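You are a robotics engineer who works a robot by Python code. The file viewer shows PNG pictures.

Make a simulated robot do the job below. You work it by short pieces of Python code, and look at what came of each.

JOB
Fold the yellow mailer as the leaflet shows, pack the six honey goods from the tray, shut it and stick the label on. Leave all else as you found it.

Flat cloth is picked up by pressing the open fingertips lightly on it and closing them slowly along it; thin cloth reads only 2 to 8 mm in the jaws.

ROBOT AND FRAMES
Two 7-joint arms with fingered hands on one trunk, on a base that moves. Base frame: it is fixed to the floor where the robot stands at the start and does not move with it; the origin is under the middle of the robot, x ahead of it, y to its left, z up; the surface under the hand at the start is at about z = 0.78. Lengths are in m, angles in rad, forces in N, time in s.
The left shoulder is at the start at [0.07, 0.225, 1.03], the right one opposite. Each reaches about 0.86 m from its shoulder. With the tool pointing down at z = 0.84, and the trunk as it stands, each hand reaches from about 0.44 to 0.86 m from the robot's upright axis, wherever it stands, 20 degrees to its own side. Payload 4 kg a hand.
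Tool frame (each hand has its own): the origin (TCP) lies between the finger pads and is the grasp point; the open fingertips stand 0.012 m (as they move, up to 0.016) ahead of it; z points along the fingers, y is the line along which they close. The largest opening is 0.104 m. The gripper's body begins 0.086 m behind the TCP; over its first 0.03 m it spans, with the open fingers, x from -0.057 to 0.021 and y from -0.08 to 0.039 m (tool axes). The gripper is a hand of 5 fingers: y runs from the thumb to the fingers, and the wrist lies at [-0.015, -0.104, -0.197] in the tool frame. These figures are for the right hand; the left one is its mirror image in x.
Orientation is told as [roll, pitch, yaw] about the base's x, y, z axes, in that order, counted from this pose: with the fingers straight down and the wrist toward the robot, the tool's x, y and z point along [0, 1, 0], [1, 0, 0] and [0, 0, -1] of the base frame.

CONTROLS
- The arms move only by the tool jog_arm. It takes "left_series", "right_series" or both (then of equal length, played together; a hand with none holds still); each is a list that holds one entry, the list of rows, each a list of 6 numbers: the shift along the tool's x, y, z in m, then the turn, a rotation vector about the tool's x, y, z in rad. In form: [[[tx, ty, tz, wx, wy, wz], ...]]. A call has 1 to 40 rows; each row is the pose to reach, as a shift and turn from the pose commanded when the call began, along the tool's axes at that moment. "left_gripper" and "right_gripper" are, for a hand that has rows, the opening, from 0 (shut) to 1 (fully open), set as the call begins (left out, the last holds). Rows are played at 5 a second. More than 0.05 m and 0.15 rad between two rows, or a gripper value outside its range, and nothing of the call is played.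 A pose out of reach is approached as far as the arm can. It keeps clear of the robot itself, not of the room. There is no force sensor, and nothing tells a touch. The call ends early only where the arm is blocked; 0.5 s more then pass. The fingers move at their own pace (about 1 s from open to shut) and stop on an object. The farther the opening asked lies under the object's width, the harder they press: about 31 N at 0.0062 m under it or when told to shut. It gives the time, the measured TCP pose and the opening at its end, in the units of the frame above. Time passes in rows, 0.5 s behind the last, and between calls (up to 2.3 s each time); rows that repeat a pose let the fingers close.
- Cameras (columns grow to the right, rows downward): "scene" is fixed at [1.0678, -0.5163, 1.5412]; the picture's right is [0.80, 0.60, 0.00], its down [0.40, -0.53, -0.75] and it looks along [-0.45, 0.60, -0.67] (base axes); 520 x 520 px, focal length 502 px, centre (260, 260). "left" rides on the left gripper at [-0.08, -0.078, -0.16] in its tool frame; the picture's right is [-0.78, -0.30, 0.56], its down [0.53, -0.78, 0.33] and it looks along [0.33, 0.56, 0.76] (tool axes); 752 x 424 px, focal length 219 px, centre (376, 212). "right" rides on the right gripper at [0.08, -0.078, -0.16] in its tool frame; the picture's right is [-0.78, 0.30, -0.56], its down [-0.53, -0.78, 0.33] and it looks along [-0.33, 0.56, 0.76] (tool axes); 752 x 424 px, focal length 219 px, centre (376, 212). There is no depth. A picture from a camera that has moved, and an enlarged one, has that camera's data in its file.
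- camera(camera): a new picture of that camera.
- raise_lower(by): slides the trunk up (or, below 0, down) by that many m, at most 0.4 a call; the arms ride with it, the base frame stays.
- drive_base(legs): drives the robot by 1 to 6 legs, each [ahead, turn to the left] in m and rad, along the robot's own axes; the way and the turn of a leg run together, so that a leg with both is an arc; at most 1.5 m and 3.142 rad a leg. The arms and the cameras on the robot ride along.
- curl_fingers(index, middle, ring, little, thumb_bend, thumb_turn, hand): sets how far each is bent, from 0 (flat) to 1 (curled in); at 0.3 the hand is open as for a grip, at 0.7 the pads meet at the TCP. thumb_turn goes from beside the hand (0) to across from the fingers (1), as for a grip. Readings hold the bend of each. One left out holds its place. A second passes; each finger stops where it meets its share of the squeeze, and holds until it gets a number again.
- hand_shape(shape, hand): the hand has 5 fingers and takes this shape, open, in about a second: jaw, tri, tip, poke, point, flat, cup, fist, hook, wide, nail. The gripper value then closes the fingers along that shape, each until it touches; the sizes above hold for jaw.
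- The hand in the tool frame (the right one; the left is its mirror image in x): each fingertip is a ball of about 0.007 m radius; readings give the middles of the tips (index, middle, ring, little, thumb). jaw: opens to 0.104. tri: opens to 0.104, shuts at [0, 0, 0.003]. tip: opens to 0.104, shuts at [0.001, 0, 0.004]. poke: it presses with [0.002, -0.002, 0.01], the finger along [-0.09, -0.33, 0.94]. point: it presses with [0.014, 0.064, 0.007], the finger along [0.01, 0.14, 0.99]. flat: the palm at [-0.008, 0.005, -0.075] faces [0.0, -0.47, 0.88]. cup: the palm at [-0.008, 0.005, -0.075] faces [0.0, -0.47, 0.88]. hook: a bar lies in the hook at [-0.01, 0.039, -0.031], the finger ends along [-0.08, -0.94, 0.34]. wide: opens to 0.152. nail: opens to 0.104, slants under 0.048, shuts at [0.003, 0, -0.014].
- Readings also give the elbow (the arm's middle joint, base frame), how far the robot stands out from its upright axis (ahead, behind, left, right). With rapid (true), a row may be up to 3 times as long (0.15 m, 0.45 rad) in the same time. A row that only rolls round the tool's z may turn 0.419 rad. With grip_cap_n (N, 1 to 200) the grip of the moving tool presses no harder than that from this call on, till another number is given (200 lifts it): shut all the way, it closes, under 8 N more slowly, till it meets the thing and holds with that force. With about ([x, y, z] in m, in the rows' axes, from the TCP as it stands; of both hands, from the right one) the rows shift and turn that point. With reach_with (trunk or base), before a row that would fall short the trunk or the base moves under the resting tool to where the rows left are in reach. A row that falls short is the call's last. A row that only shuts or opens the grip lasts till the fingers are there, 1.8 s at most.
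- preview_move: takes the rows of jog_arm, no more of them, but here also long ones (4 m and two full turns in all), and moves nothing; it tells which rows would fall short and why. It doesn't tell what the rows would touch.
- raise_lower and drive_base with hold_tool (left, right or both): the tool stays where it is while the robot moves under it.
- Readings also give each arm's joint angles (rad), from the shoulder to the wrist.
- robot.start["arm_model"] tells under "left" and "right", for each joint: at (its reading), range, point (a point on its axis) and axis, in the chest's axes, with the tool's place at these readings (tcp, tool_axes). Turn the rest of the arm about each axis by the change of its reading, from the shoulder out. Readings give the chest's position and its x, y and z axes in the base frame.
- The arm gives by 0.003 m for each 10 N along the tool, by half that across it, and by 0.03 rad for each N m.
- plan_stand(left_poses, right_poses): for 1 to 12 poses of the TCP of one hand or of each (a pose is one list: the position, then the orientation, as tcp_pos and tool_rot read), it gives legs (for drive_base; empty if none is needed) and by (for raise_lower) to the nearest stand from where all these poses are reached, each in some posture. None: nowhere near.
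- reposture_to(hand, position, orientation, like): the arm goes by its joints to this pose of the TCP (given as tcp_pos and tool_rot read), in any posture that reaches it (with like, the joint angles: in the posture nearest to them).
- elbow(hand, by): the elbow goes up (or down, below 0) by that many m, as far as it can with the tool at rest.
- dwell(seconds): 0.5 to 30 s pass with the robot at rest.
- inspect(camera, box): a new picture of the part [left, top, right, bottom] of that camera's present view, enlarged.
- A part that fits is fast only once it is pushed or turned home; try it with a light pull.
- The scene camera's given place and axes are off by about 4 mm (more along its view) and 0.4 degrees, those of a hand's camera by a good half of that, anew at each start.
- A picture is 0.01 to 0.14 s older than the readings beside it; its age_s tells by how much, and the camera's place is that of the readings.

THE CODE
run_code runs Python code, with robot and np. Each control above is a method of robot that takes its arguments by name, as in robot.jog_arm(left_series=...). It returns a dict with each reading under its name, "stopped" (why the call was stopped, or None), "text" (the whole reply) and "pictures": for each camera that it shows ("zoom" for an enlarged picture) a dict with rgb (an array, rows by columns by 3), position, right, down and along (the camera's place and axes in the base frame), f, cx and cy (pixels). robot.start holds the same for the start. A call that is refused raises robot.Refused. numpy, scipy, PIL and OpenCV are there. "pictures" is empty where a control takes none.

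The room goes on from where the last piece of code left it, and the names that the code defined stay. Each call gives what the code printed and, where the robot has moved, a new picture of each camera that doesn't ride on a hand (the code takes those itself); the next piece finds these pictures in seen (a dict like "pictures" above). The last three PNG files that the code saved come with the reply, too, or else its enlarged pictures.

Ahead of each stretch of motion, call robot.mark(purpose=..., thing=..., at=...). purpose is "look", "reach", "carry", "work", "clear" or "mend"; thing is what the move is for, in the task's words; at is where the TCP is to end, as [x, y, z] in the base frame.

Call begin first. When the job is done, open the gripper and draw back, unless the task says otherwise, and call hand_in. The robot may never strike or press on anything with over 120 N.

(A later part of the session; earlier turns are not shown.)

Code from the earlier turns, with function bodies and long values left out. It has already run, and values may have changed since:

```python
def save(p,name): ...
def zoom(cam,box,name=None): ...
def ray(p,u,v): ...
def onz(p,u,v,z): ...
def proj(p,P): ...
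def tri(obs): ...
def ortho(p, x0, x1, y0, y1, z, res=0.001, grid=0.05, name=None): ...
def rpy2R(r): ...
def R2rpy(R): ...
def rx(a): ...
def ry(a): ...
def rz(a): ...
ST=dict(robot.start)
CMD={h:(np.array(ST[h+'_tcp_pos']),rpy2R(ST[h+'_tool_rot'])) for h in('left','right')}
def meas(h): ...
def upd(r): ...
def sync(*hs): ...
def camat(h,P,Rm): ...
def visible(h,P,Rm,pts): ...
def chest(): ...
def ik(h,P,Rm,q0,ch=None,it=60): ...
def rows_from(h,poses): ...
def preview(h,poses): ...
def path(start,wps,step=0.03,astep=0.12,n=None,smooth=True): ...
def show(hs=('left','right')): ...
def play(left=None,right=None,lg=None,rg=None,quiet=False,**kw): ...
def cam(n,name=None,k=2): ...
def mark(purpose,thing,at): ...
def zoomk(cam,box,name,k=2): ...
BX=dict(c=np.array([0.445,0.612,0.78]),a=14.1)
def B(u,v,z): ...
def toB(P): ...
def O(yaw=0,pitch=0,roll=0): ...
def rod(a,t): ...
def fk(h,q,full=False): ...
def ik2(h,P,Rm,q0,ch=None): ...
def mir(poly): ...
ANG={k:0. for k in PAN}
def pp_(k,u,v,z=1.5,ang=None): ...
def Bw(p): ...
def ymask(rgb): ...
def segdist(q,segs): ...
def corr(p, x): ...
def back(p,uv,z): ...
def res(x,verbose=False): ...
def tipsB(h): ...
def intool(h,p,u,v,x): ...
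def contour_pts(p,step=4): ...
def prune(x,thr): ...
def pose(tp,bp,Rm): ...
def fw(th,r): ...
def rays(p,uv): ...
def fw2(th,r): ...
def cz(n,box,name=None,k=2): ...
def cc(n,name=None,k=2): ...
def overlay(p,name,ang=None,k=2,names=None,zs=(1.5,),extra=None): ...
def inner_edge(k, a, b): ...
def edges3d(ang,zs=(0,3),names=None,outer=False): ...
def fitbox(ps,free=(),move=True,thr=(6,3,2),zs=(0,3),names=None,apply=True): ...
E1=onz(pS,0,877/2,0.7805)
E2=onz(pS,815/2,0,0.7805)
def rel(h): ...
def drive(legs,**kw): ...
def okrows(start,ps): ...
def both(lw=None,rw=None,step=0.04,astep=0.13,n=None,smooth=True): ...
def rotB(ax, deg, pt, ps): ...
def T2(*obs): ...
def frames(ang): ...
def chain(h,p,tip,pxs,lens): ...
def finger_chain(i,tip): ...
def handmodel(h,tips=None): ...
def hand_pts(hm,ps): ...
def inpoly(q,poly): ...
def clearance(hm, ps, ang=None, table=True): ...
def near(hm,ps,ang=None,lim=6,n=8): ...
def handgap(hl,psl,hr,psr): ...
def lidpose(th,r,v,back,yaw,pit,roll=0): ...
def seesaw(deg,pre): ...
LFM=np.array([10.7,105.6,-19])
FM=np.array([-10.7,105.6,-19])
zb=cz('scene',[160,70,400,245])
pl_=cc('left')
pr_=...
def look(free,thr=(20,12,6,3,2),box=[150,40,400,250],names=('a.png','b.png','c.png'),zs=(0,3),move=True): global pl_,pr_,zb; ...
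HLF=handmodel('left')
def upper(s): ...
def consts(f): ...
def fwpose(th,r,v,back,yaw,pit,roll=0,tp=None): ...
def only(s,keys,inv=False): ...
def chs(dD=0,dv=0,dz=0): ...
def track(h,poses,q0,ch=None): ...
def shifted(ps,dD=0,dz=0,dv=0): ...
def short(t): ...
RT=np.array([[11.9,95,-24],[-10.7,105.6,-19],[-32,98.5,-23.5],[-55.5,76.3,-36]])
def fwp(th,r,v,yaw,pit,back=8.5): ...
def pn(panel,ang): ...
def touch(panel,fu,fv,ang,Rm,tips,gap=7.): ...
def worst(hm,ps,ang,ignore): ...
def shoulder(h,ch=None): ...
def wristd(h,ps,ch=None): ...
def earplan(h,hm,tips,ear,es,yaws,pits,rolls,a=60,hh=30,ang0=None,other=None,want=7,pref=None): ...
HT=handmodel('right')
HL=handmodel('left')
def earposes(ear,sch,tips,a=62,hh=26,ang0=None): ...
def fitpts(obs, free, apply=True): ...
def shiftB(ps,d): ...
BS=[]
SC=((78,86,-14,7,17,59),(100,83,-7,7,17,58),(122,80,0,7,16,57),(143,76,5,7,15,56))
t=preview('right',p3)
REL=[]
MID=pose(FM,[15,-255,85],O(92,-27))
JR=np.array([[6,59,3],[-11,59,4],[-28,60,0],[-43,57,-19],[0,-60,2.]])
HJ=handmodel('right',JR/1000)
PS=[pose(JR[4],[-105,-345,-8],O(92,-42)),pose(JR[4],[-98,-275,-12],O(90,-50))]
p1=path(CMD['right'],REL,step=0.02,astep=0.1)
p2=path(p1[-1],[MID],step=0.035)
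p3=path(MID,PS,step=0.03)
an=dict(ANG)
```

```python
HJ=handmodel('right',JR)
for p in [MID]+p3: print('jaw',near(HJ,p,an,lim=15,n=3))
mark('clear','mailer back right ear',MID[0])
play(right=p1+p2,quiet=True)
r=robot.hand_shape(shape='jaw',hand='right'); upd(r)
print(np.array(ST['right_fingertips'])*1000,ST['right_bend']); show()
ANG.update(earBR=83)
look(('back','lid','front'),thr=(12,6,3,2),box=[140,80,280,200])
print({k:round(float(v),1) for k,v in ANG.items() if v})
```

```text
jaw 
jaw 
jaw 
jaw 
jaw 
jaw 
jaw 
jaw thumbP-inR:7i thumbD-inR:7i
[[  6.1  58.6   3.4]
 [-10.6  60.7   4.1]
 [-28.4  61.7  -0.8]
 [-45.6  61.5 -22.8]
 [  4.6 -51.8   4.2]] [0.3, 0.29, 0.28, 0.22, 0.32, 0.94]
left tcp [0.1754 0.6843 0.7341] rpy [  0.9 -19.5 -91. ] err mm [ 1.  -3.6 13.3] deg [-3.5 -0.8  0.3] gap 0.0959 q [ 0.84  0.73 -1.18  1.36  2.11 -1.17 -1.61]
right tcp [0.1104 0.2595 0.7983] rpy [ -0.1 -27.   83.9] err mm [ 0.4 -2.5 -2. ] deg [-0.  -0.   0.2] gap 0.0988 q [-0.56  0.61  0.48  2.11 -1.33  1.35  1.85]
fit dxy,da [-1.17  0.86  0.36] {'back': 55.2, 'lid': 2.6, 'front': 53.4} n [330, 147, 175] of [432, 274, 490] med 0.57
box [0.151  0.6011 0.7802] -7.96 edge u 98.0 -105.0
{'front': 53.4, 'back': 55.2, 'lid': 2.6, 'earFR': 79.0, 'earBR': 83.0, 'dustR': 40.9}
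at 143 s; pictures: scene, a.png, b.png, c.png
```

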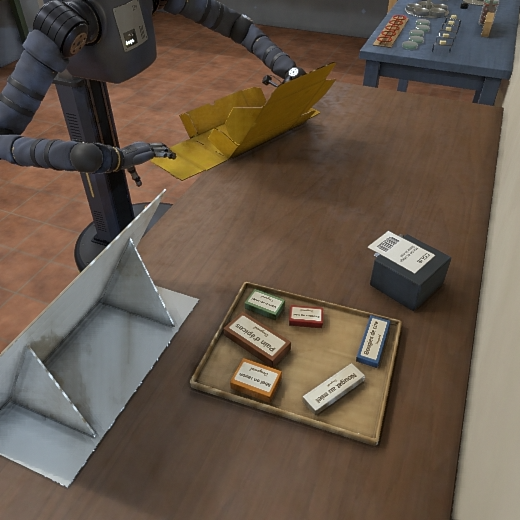

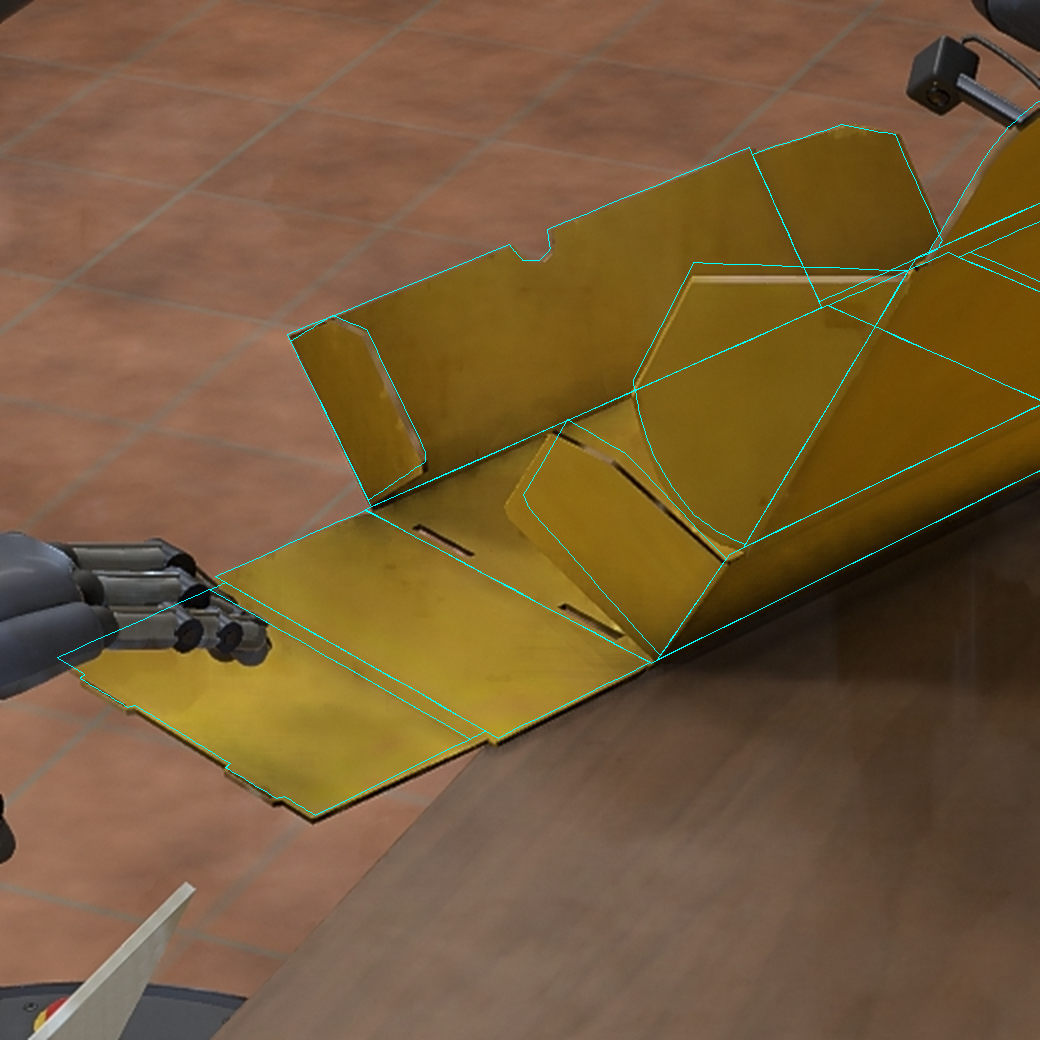

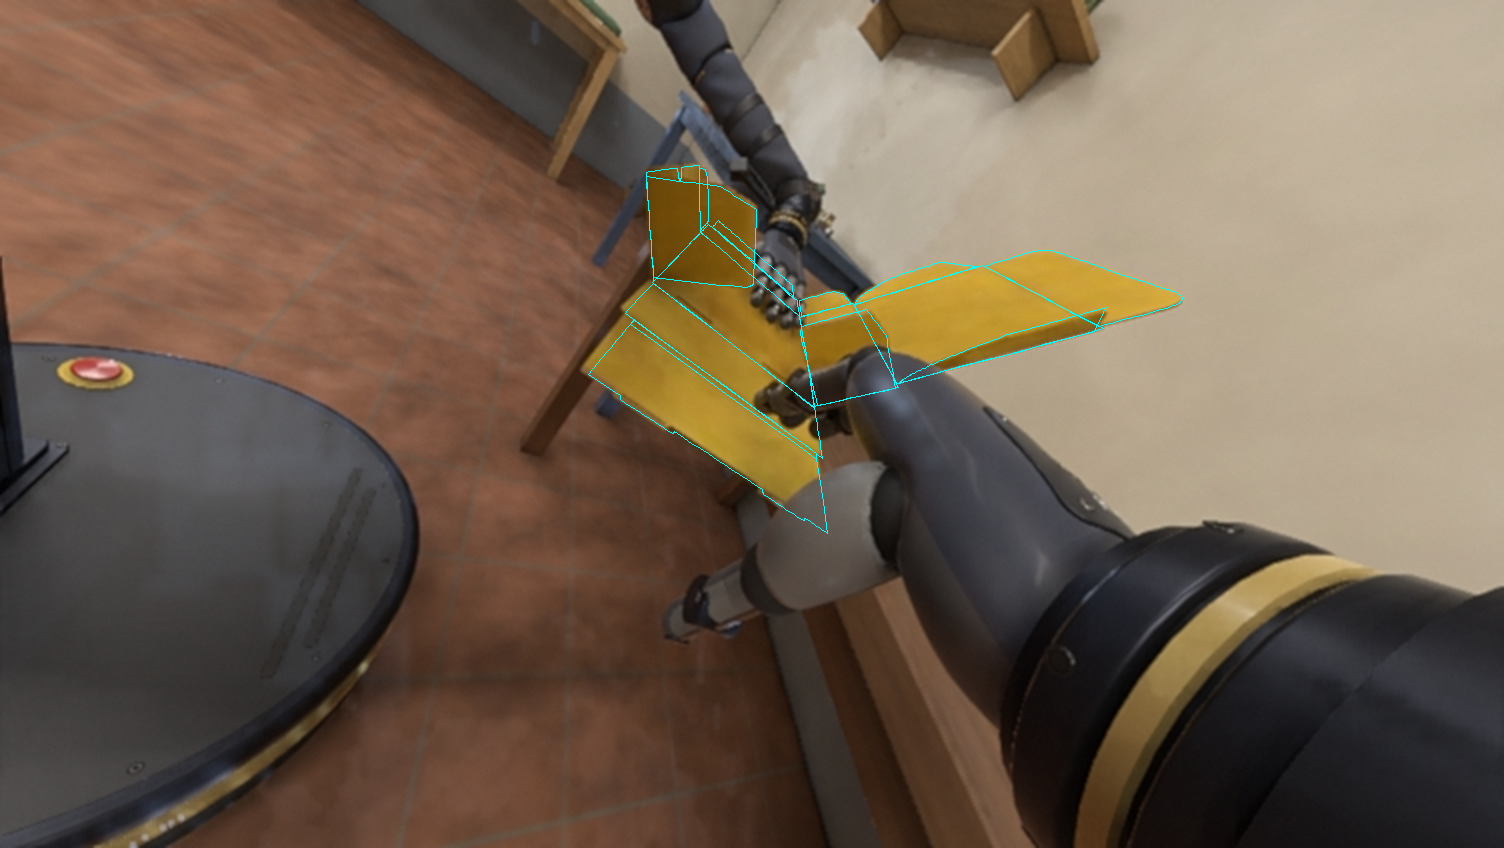

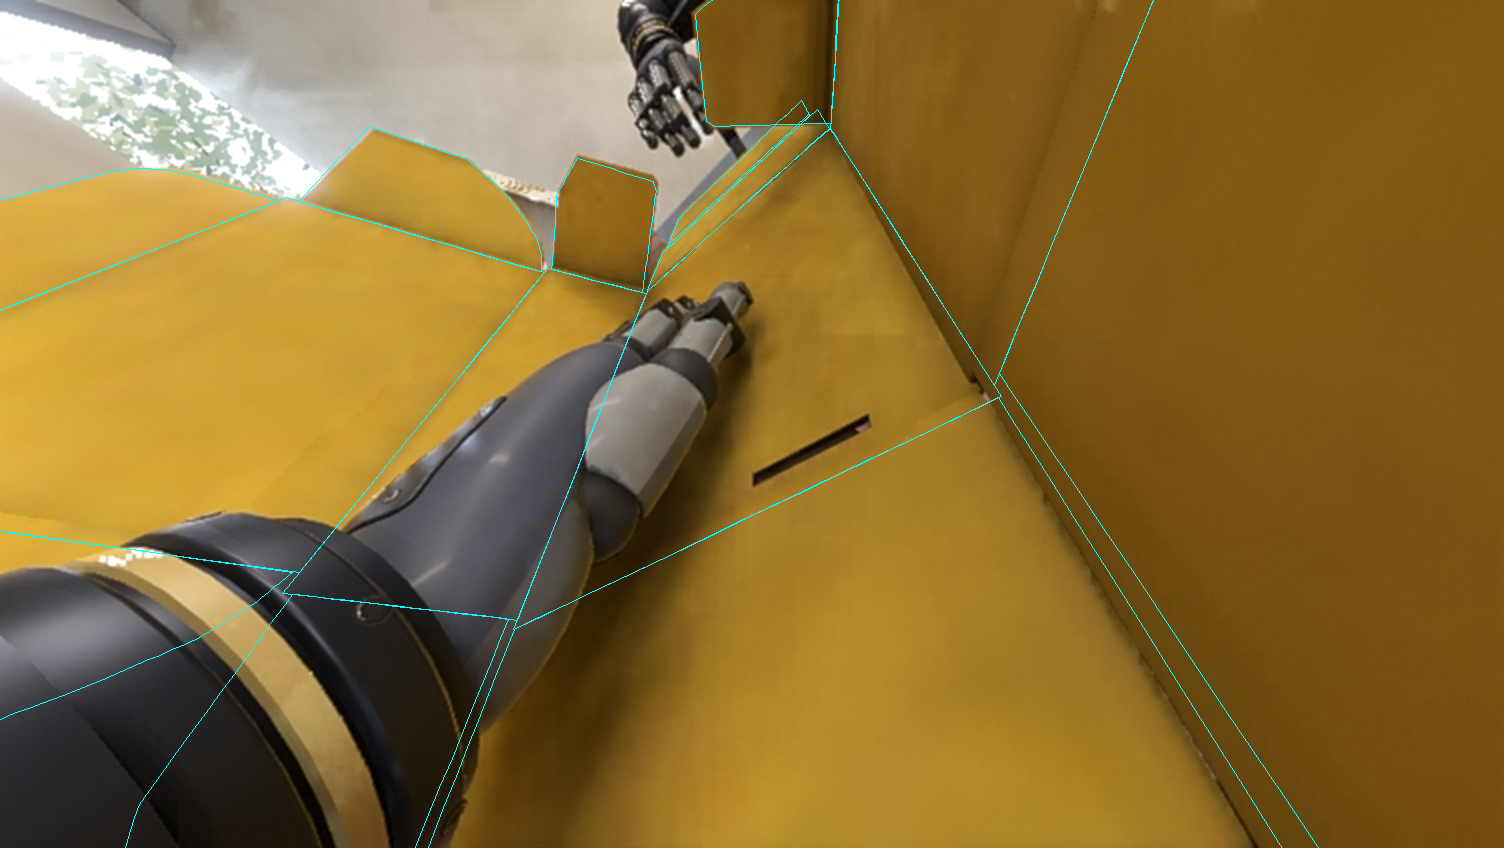

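```python
ANG['earBR']=77
Hp=B(34,0,0); nT=np.array([np.cos(np.radians(14.3)),np.sin(np.radians(14.3)),0])
def moved(ps,s,da=18.5,dn=0.037):
    Rz=rz(da*s); return (Hp+Rz@(ps[0]-Hp)+nT*dn*s, Rz@ps[1])
PS=[pose(JR[4],[-108,-345,-8],O(92,-42)),pose(JR[4],[-100,-275,-12],O(90,-50))]
C0=pose(JR[4],[-89,-275,-12],O(90,-50))
p3=path(CMD['right'],PS,step=0.03)
S=np.linspace(0,1,11)
rp=[moved(C0,s) for s in S]
lp=[(CMD['left'][0]+nT*0.037*s+np.array([0,0,0.003*min(1,s*5+0.5)]),CMD['left'][1]) for s in S]
print(short(preview('right',p3+rp)),short(preview('left',lp)))
mark('mend','mailer',rp[6][0])
play(left=[CMD['left']]*len(p3)+lp[:7],right=p3+rp[:7])
BXs=dict(c=BX['c'].copy(),a=BX['a'])
BX['c']=Hp+rz(18.5*0.6)@(BX['c']-Hp)+nT*0.037*0.6; BX['a']+=18.5*0.6; print('expected',BX)
look(('back','lid','front'),thr=(30,20,12,6,3,2),box=[130,30,350,250])
print({k:round(float(v),1) for k,v in ANG.items() if v}); print(tipsB('right')[4],tipsB('left')[1])
```

```text
every row is in reach every row is in reach
left tcp [0.1958 0.6917 0.7352] rpy [  0.7 -19.  -90.8] err mm [-0.1 -1.7 11.4] deg [-3.  -0.7  0.4] gap 0.0959 q [ 0.88  0.68 -1.18  1.26  2.1  -1.22 -1.62]
right tcp [0.0966 0.3557 0.8122] rpy [ -0.3 -49.8  93.4] err mm [ 0.2 -1.8 -3.2] deg [-0.1 -0.2  0.1] gap 0.1028 q [-0.39  0.46  0.24  1.99 -1.13  1.39  1.66]
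expected {'c': array([0.1722, 0.6   , 0.7802]), 'a': np.float64(3.13585152946505)}
fit dxy,da [ 1.08  1.11 -0.1 ] {'back': 53.8, 'lid': 2.8, 'front': 54.0} n [264, 84, 299] of [312, 223, 581] med 0.44
box [0.1733 0.6011 0.7802] 3.03 edge u 27.0 -78.0
{'front': 54.0, 'back': 53.8, 'lid': 2.8, 'earFR': 79.0, 'earBR': 77.0, 'dustR': 40.9}
[ -89.3955 -278.3846  -14.9563] [31.9284 -5.9895  7.9094]
at 146 s; pictures: scene, a.png, b.png, c.png
```

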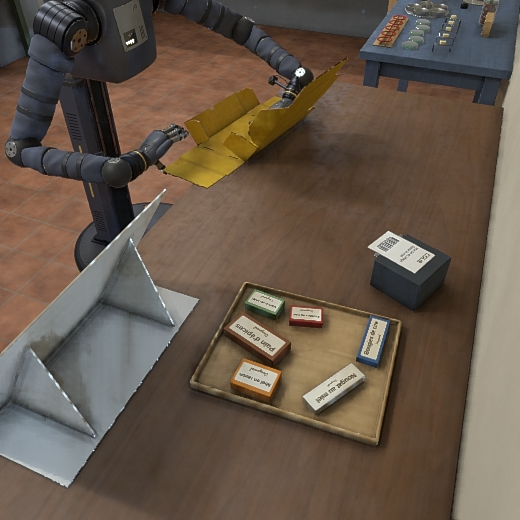

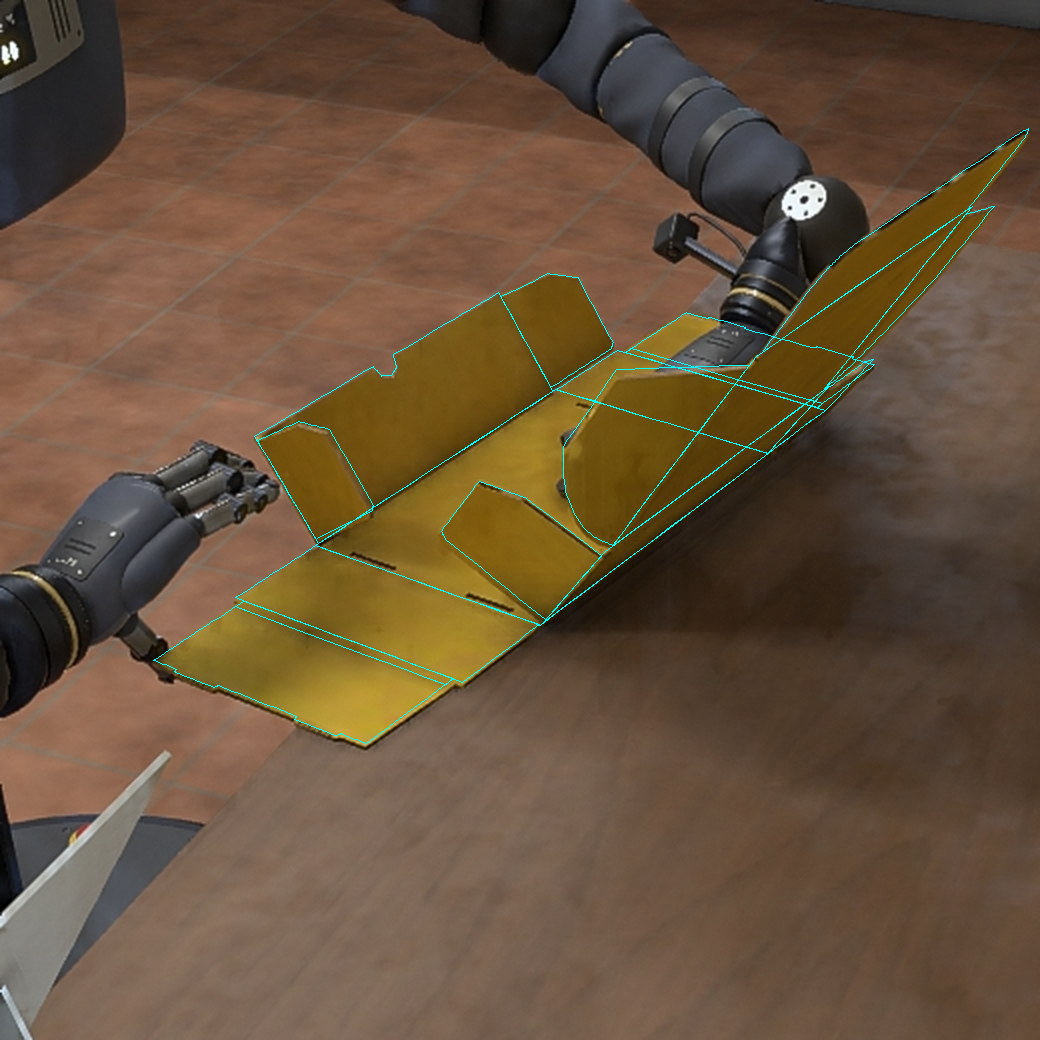

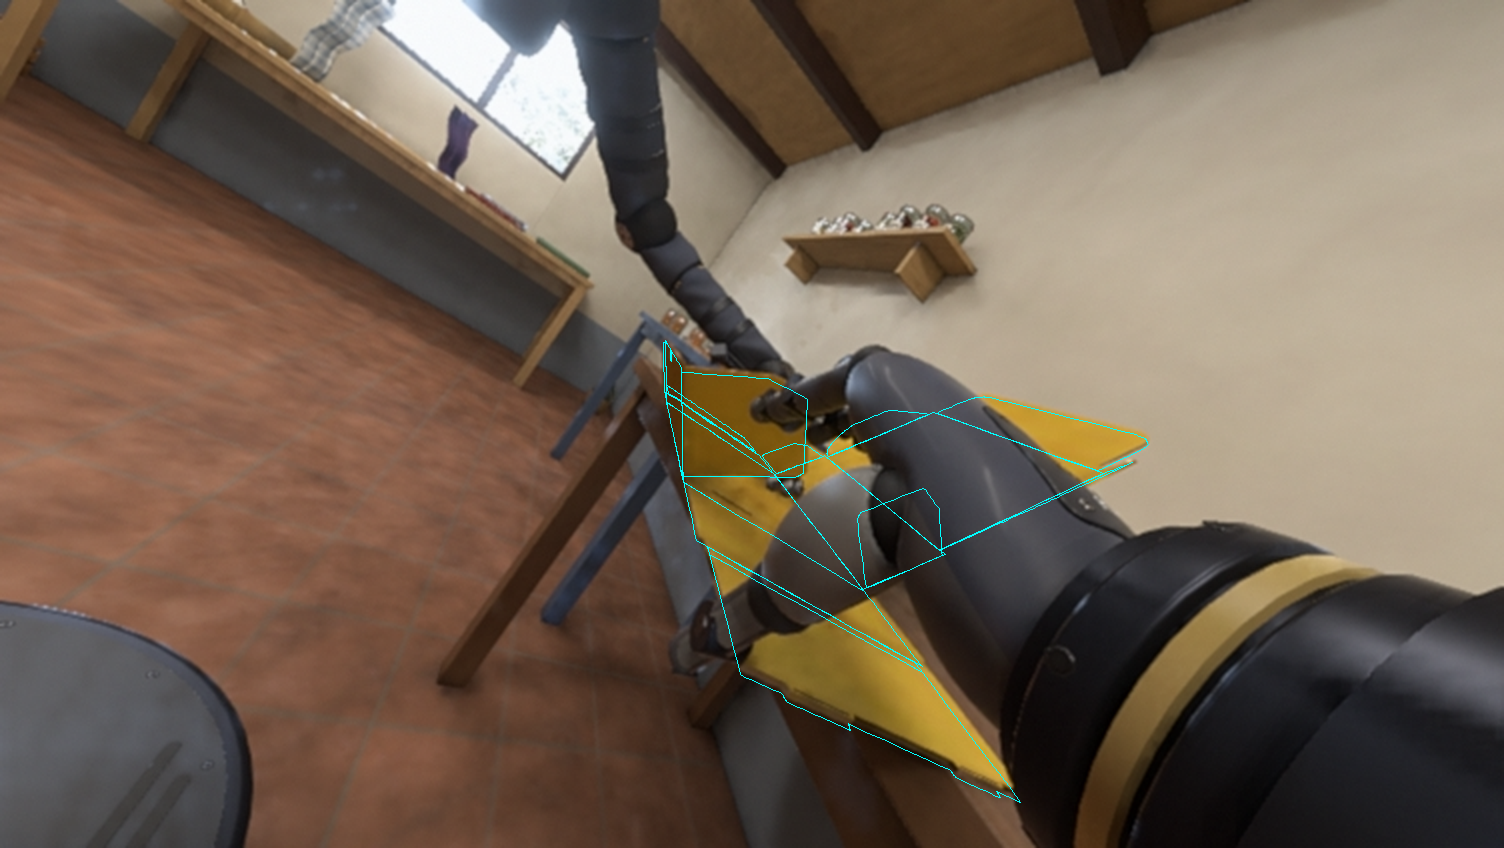

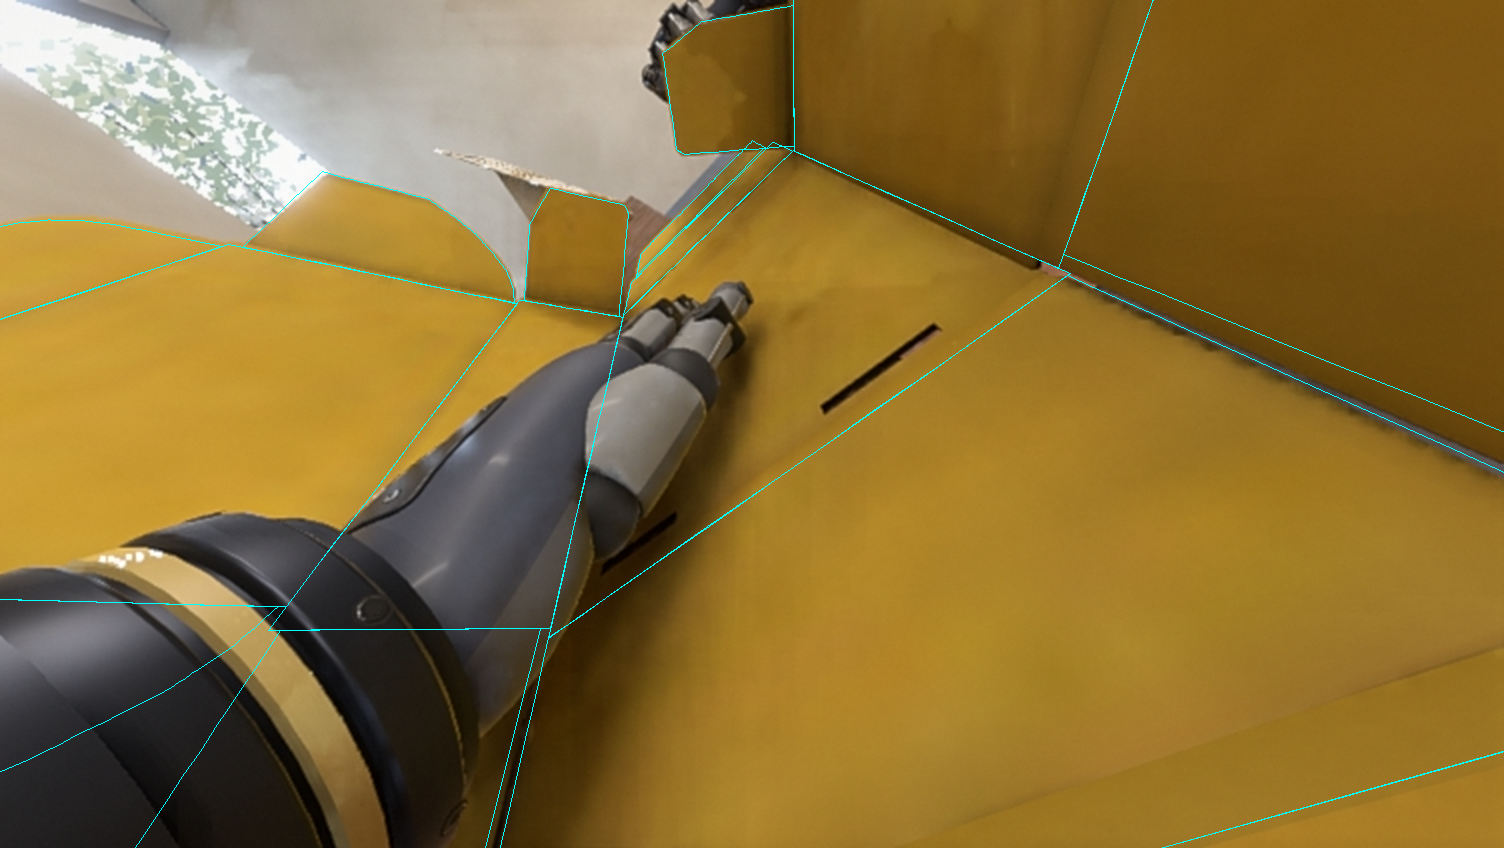

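```python
vdir=rz(BX['a'])@np.array([0,1,0])
rp2=[(P+vdir*0.008*min(1,(i+1)/2)+np.array([0,0,0.002]),Rm) for i,(P,Rm) in enumerate(rp[7:])]
mark('mend','mailer',rp2[-1][0])
play(left=lp[7:],right=rp2)
BX['c']=Hp+rz(18.5)@(BXs['c']-Hp)+nT*0.037; BX['a']=BXs['a']+18.5
look(('back','lid','front'),thr=(20,12,6,3,2),box=[130,30,350,250],names=('a.png',))
print({k:round(float(v),1) for k,v in ANG.items() if v}); print(tipsB('right')[4],tipsB('left')[1])
print(toB(shoulder('right')),toB(shoulder('left')),toB(chest()[0]),toB(E1),toB(E2))
```

```text
left tcp [0.2106 0.6957 0.735 ] rpy [  0.7 -19.1 -90.9] err mm [ 0.3 -1.4 11.2] deg [-3.1 -0.6  0.3] gap 0.0959 q [ 0.9   0.64 -1.17  1.18  2.1  -1.25 -1.64]
right tcp [0.143  0.3559 0.8159] rpy [ -0.2 -49.8 100.8] err mm [ 0.3 -1.1 -1.5] deg [-0.2 -0.1  0.1] gap 0.0967 q [-0.15  0.52  0.13  1.79 -1.1   1.51  1.68]
fit dxy,da [-0.6   1.33  0.37] {'back': 51.7, 'lid': 5.6, 'front': 53.6} n [227, 146, 291] of [318, 299, 598] med 0.48
box [0.1865 0.6006 0.7802] 10.91 edge u -22.0 -55.0
{'front': 53.6, 'back': 51.7, 'lid': 5.6, 'earFR': 79.0, 'earBR': 77.0, 'dustR': 40.9}
[ -88.8807 -268.9486  -10.249 ] [31.9967 -5.0066  6.9459]
[-374.2179 -289.4379  350.2171] [-402.486   159.6661  350.335 ] [-458.1316  -69.0753  350.2   ] [ -22.0016 -258.253     0.3   ] [-54.7228 272.4021   0.3   ]
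at 148 s; pictures: scene, a.png
```

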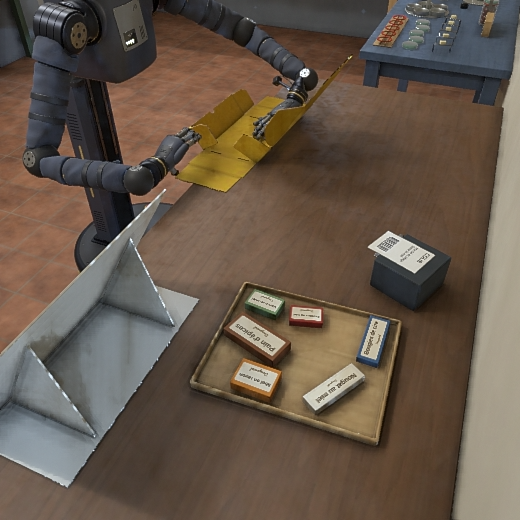

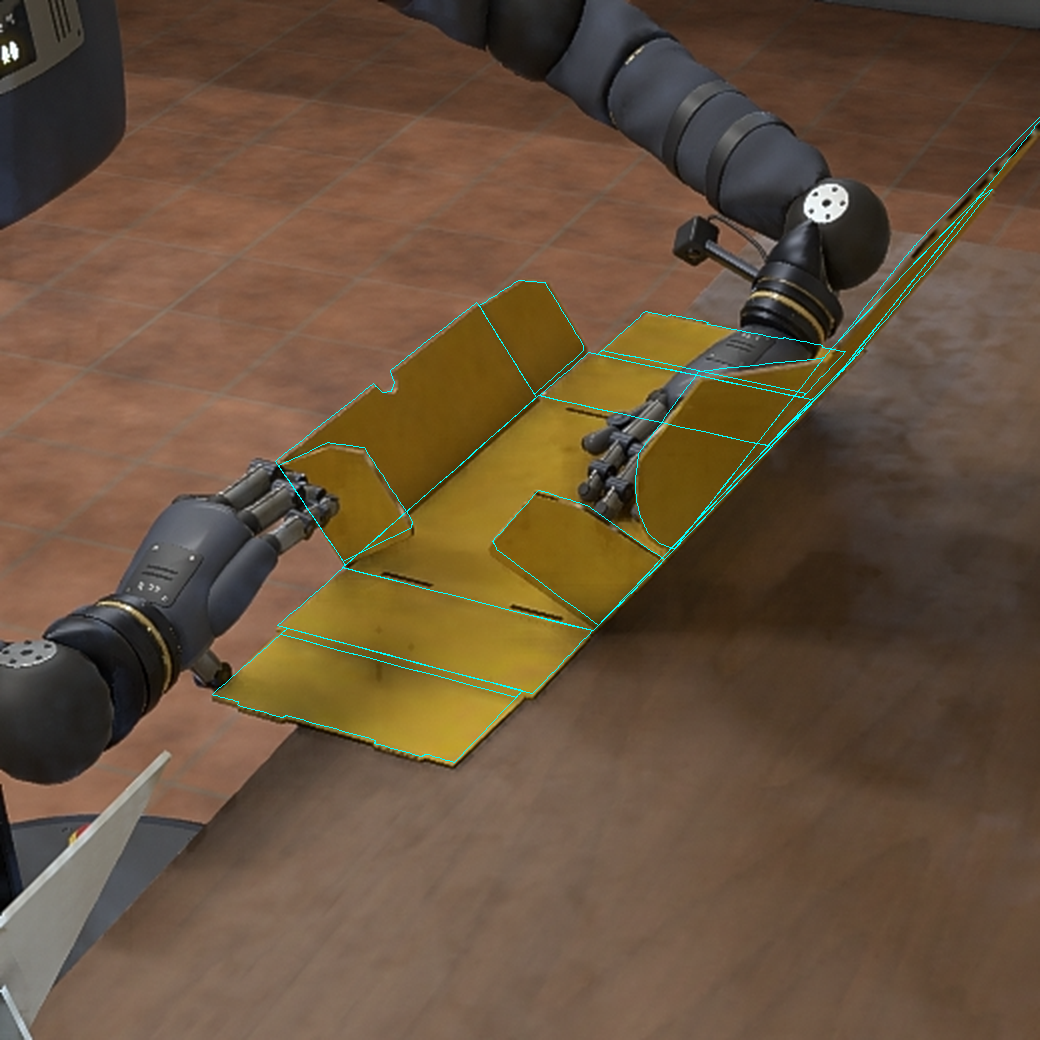

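```python
ANG.update(back=53,lid=3)
WL=np.array([[-6,86,-13],[11,87,-13],[28,86,-17],[43,76,-30],[0,-85,-13.]])
HW=handmodel('left',WL)
A_hov=pose(WL[1],[17,39,85],O(0,15))
A_dn=pose(WL[1],[17,39,9],O(0,15))
print('A down',near(HW,A_dn,ANG,lim=15,n=8),np.round(toB(A_dn[0]+A_dn[1]@WL[4]/1000)))
lp=path(CMD['left'],[shiftB(CMD['left'],[0,0,35]),pose(LFM,[32,15,105],O(-70,-8)),A_hov],step=0.04,astep=0.13)
print(len(lp),short(preview('left',lp+[A_dn])))
for p in lp: 
    s_=near(HLF,p,ANG,lim=15,n=3)
    if s_: print(s_)
def sideang(sd,phi,gam,base=None):
    an=dict(base or ANG); an['out'+sd]=phi; an['strip'+sd]=gam*0.55; an['in'+sd]=gam*0.45; return an
def jawtips(h,op):
    t=JR.copy(); y=7+52*op; t[:3,1]=y+np.array([0,0,1]); t[3,1]=10+47*op; t[3,2]=-12-7*op; t[4,1]=-(y+1)
    if h=='left': t[:,0]*=-1
    return t
def sidepose(sd,phi,gam,s,uu,yaw,pit,op=1.0,gap=7.,base=None):
    # middle fingertip on the inner wall's outer face
    h='right' if sd=='R' else 'left'; sv=-1 if sd=='R' else 1
    an=sideang(sd,phi,gam,base); t=jawtips(h,op)
    return pose(t[1],pp_('in'+sd,uu,sv*(220.1+s),-gap,an),O(yaw,pit)),an
LIFT=((-8,0,48,-66,80,-65,9),(8,0,50,-66,80,-65,11),(28,0,53,-66,81,-65,8),(50,0,55,-60,83,-65,7),(70,0,57,-40,85,-65,7),(89,0,58,-18,86,-65,7))
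BL=[]
for phi,gam,s,uu,y,p,g in LIFT:
    ps,an=sidepose('R',phi,gam,s,uu,y,p,gap=g); BL.append(ps); an['outR']=max(phi,0); an['earFR']=an['earBR']=90 if phi>80 else 78
    print(phi,np.round(toB(ps[0]+ps[1]@JR[1]/1000)),round(wristd('right',ps)),near(HJ,ps,an,lim=12,n=6))
B_pre=[shiftB(CMD['right'],[-14,-10,0]),pose(JR[1],[-92,-325,25],O(83,-60)),pose(JR[1],[-75,-322,-22],O(80,-65)),BL[0]]
rp=path(CMD['right'],B_pre,step=0.025)
for p in rp: print(near(HJ,p,ANG,lim=10,n=3),end=' | ')
print(len(rp),short(preview('right',rp+path(BL[0],BL[1:],step=0.03))))
```

```text
A down middleD-base:-1i indexD-base:-1i middleD-table:1i indexD-table:2i ringD-base:3i ringD-table:6i thumbD-front:10o middleM-base:15i [-149.   28.   54.]
16 every row is in reach
-8 [ -66. -265.  -28.] 562 middleM-inR:-0o middleP-inR:3o ringM-inR:3o littleM-inR:6o littleD-inR:6o ringP-inR:7o
8 [ -66. -271.    8.] 537 middleM-inR:-10o middleD-inR:-7o ringM-inR:-6o ringD-inR:-6o littleD-inR:-0o indexD-inR:4o
28 [ -66. -261.   58.] 499 middleM-inR:-4o middleD-inR:-4o ringM-inR:-1o ringD-inR:-1o indexD-inR:0o indexM-inR:7o
50 [ -60. -231.  104.] 464 indexD-inR:-1o middleD-inR:0o middleM-inR:2o ringD-inR:2o ringM-inR:7o indexM-inR:10o
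70 [ -40. -191.  133.] 449 indexD-inR:-1o middleD-inR:-0o ringD-inR:4o middleM-inR:8o
89 [ -18. -145.  145.] 448 indexD-inR:-0o middleD-inR:-0o ringD-inR:4o
 |  |  |  |  |  |  |  |  |  | middleM-inR:-0o middleP-inR:3o ringM-inR:3o | 11 every row is in reach
at 148 s; pictures: scene
```

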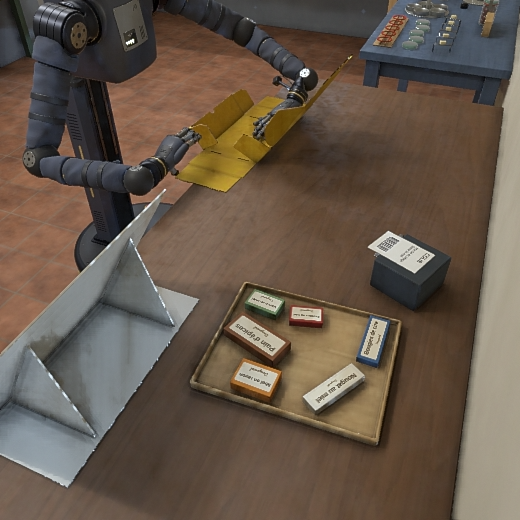

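```python
B0=shiftB(BL[0],[0,0,-9])
B_pre=[shiftB(CMD['right'],[-14,-10,0]),pose(JR[1],[-92,-325,25],O(83,-60)),pose(JR[1],[-75,-322,-30],O(80,-65)),B0]
rp=path(CMD['right'],B_pre,n=len(lp))
print(okrows(CMD['right'],rp), min(handgap(HLF,a,HJ,b)[0] for a,b in zip(lp,rp)))
mark('reach','mailer right side wall',rp[-1][0])
play(left=lp,right=rp)
r=robot.hand_shape(shape='wide',hand='left'); upd(r)
print(np.array(ST['left_fingertips'])*1000,ST['left_bend']); show()
look(('back','lid','front'),thr=(12,6,3,2),box=[130,30,350,250])
print({k:round(float(v),1) for k,v in ANG.items() if v}); print(tipsB('right'),tipsB('left'))
```

```text
True 216
left tcp [0.1099 0.6179 0.8857] rpy [-2.5 14.7 10.5] err mm [-2.2  3.1 10.5] deg [-2.3 -0.8  0.3] gap 0.0959 q [ 1.23  0.65 -1.33  2.3   1.   -1.7   1.48]
right tcp [0.1629 0.2982 0.6901] rpy [  0.  -64.9  91.2] err mm [ 1.6 -0.7 -1.8] deg [-0.1 -0.   0.3] gap 0.1026 q [-0.05  0.47  0.06  1.05 -0.88  1.73  1.11]
[[ -7.   82.4 -15.4]
 [ 11.2  82.5 -12.6]
 [ 27.9  86.4 -18.8]
 [ 46.6  77.9 -37.9]
 [-11.5 -73.2  -6.6]] [0.14, 0.16, 0.1, 0.0, 0.05, 0.78]
left tcp [0.1099 0.6178 0.8855] rpy [-2.5 14.7 10.5] err mm [-2.2  3.  10.3] deg [-2.3 -0.8  0.2] gap 0.126 q [ 1.23  0.65 -1.33  2.3   1.   -1.7   1.48]
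right tcp [0.163  0.2978 0.6899] rpy [ -0.1 -65.   91.1] err mm [ 1.7 -1.1 -2. ] deg [-0.  -0.   0.1] gap 0.1026 q [-0.05  0.47  0.06  1.05 -0.88  1.73  1.11]
Traceback (most recent call last):
  File "code123", line 9, in <module>
    look(('back','lid','front'),thr=(12,6,3,2),box=[130,30,350,250])
    ~~~~^^^^^^^^^^^^^^^^^^^^^^^^^^^^^^^^^^^^^^^^^^^^^^^^^^^^^^^^^^^^
  File "code61", line 8, in look
    fitbox([zb,pr_,pl_],free=free,thr=thr,zs=zs,move=move)
    ~~~~~~^^^^^^^^^^^^^^^^^^^^^^^^^^^^^^^^^^^^^^^^^^^^^^^^
  File "code32", line 19, in fitbox
    obs=[(p,contour_pts(p)) for p in ps]
            ~~~~~~~~~~~^^^
  File "code23", line 9, in contour_pts
    pts=np.concatenate([c[:,0] for c in cs if len(c)>600])[::step*3]
        ~~~~~~~~~~~~~~^^^^^^^^^^^^^^^^^^^^^^^^^^^^^^^^^^^^
ValueError: need at least one array to concatenate
at 153 s; pictures: scene, 363_zoom.png
```

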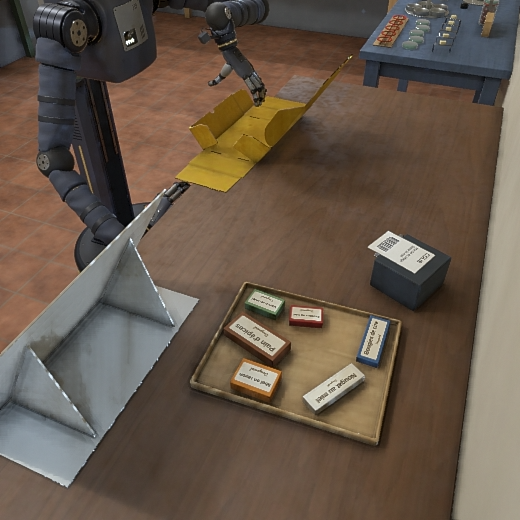

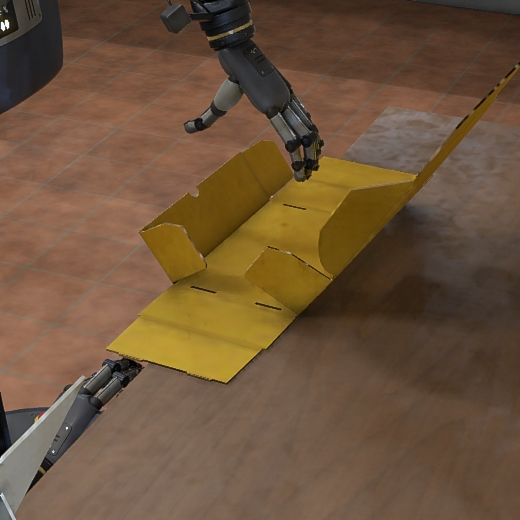

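```python
sync('left','right')
def look(free,thr=(20,12,6,3,2),box=[130,30,350,250],names=('a.png','b.png','c.png'),zs=(0,3),move=True,use='srl'):
    global zb,pr_,pl_
    zb=cz('scene',box); pr_=cc('right'); pl_=cc('left')
    ps=[]
    for k,p in zip('srl',(zb,pr_,pl_)):
        if k not in use: continue
        try: contour_pts(p); ps.append(p)
        except Exception: pass
    fitbox(ps,free=free,thr=thr,zs=zs,move=move)
    for p,n in zip((zb,pr_,pl_),names): overlay(p,n)
    print('box',BX['c'],round(BX['a'],2),'edge u',np.round(toB(E1)[0]),np.round(toB(E2)[0]),{k:round(float(v),1) for k,v in ANG.items() if abs(v)>0.05})
look(('back','lid','front'),thr=(12,6,3,2))
print(tipsB('right'),tipsB('left'))
```

```text
fit dxy,da [ 2.36 -3.81 -0.34] {'back': 54.3, 'lid': 1.7, 'front': 55.3} n [243, 12, 308] of [255, 53, 470] med 0.36
box [0.1888 0.5968 0.7802] 10.57 edge u -22.0 -58.0 {'front': 55.3, 'back': 54.3, 'lid': 1.7, 'earFR': 79.0, 'earBR': 77.0, 'dustR': 40.9}
[[ -81.7294 -262.2319  -43.56  ]
 [ -64.4683 -262.6815  -38.3879]
 [ -48.0425 -269.3317  -36.918 ]
 [ -37.3361 -290.1215  -30.7045]
 [ -83.9251 -312.466  -144.3044]] [[   9.9202   28.6781   99.6168]
 [   9.1321   46.7384   96.1109]
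 [  14.312    63.6875  100.4049]
 [  10.7406   83.2147  120.2211]
 [-142.7918   24.0164  130.7033]]
at 153 s; pictures: a.png, b.png, c.png
```

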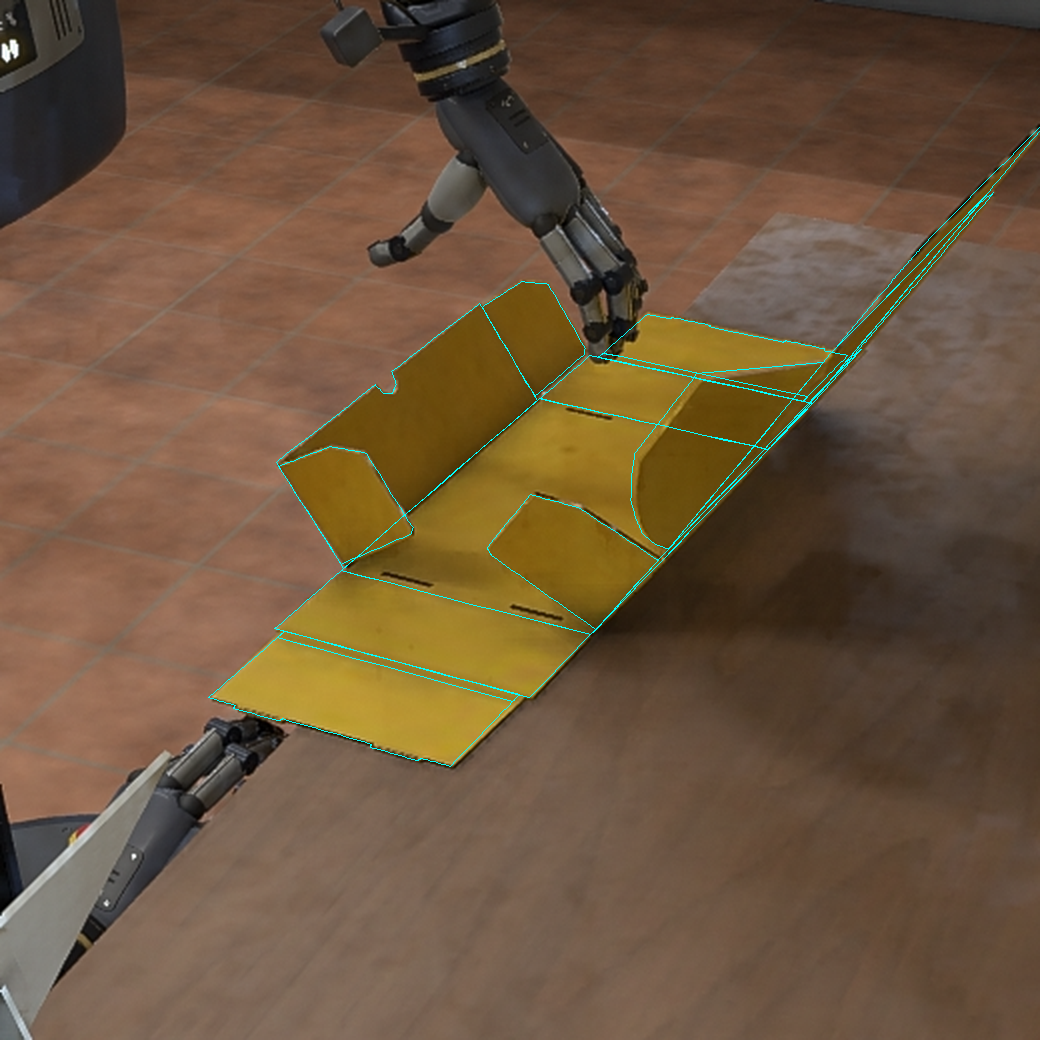

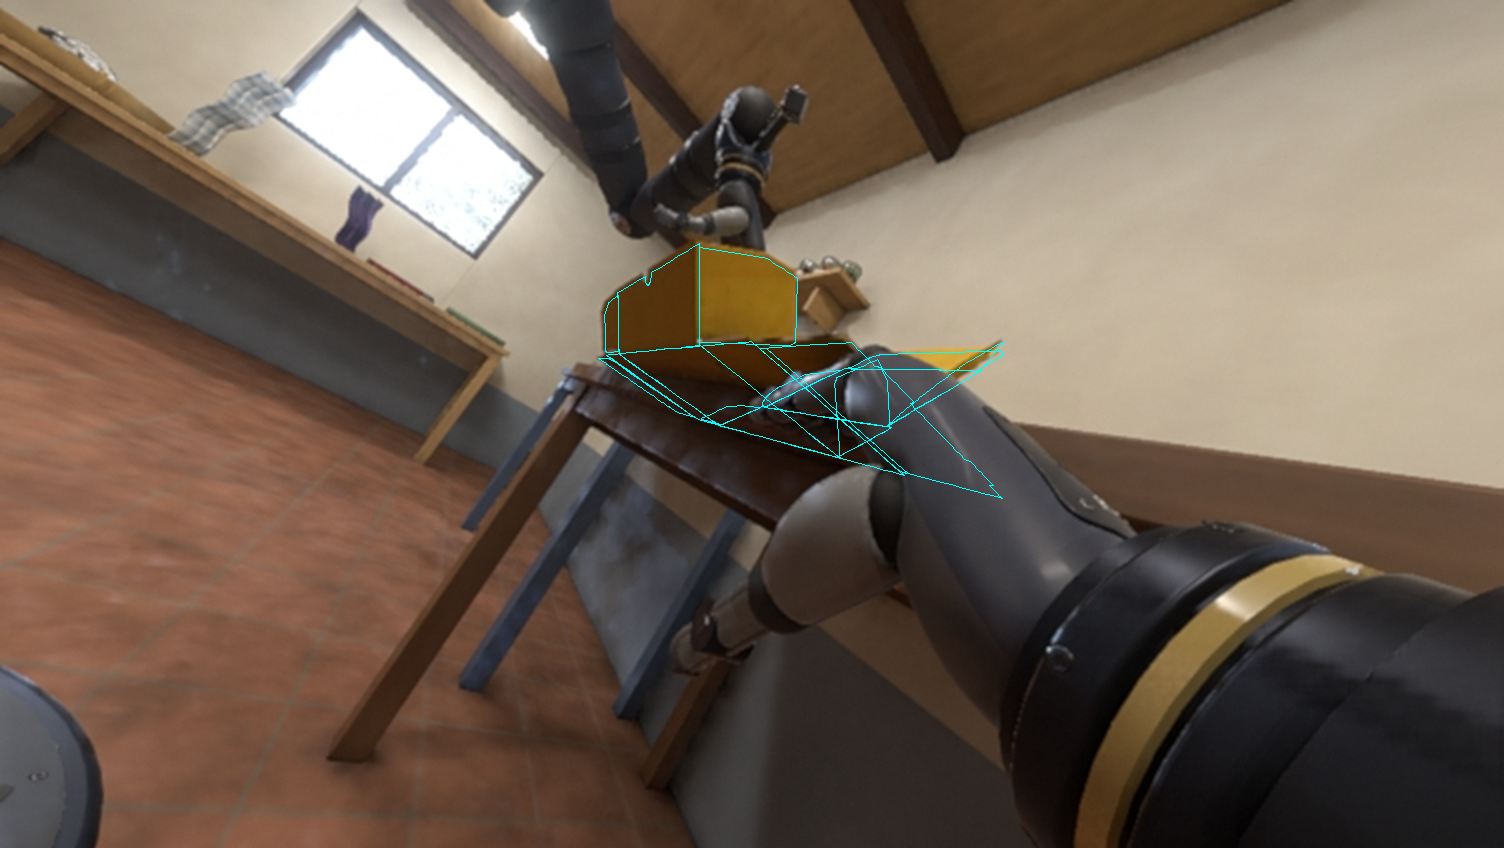

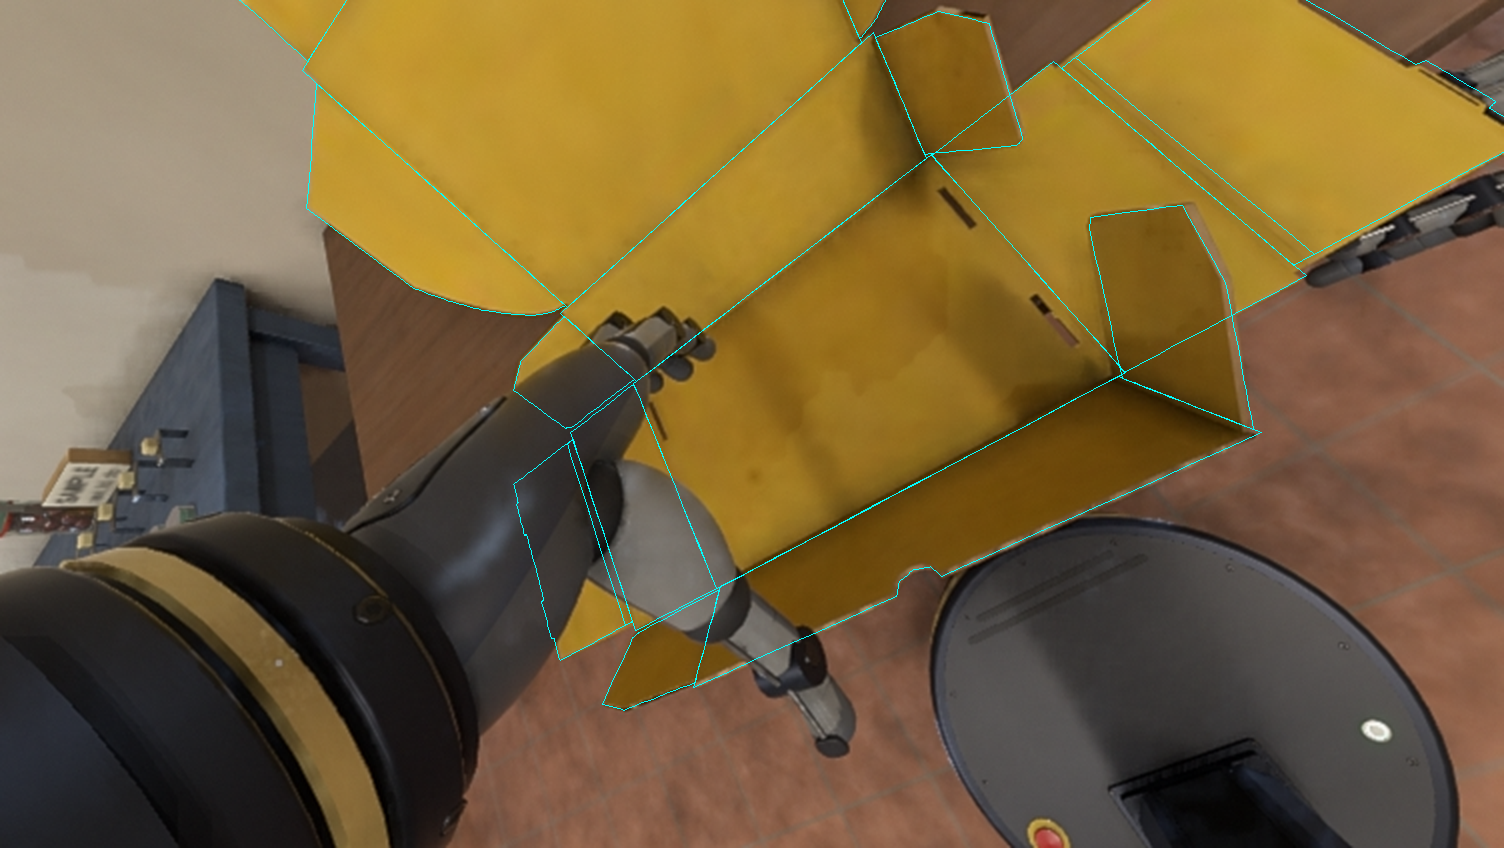

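```python
WL=np.array([[-7,84,-14],[11,84,-12.6],[28,86,-18],[46,78,-37],[0,-85,-13.]])
A1=pose(WL[1],[12,39,40],O(0,15))
lp=path(CMD['left'],[A1],step=0.02)
mark('reach','mailer base',A1[0])
play(left=lp)
print(np.array(ST['left_fingertips'])*1000,ST['left_bend']); print(tipsB('left'))
zb=cz('scene',[180,70,300,190],'a.png')
```

```text
left tcp [0.1131 0.6111 0.8301] rpy [ 0.1 15.2 10.7] err mm [0.6 0.  0.3] deg [0.1 0.2 0.1] gap 0.1516 q [ 1.14  0.6  -1.44  2.23  0.84 -1.66  1.47]
[[ -5.6  82.7 -15.9]
 [ 10.5  83.6 -12.6]
 [ 28.8  83.5 -16.9]
 [ 46.7  78.5 -37.8]
 [  0.6 -83.8 -15.1]] [0.14, 0.16, 0.12, 0.0, 0.0, 1.0]
[[  12.1413   22.4404   43.5742]
 [  12.129    38.5469   40.1848]
 [  13.1399   56.8399   44.3962]
 [  13.77     74.6991   65.9107]
 [-148.7623   28.3922   86.422 ]]
at 154 s; pictures: scene, a.png
```

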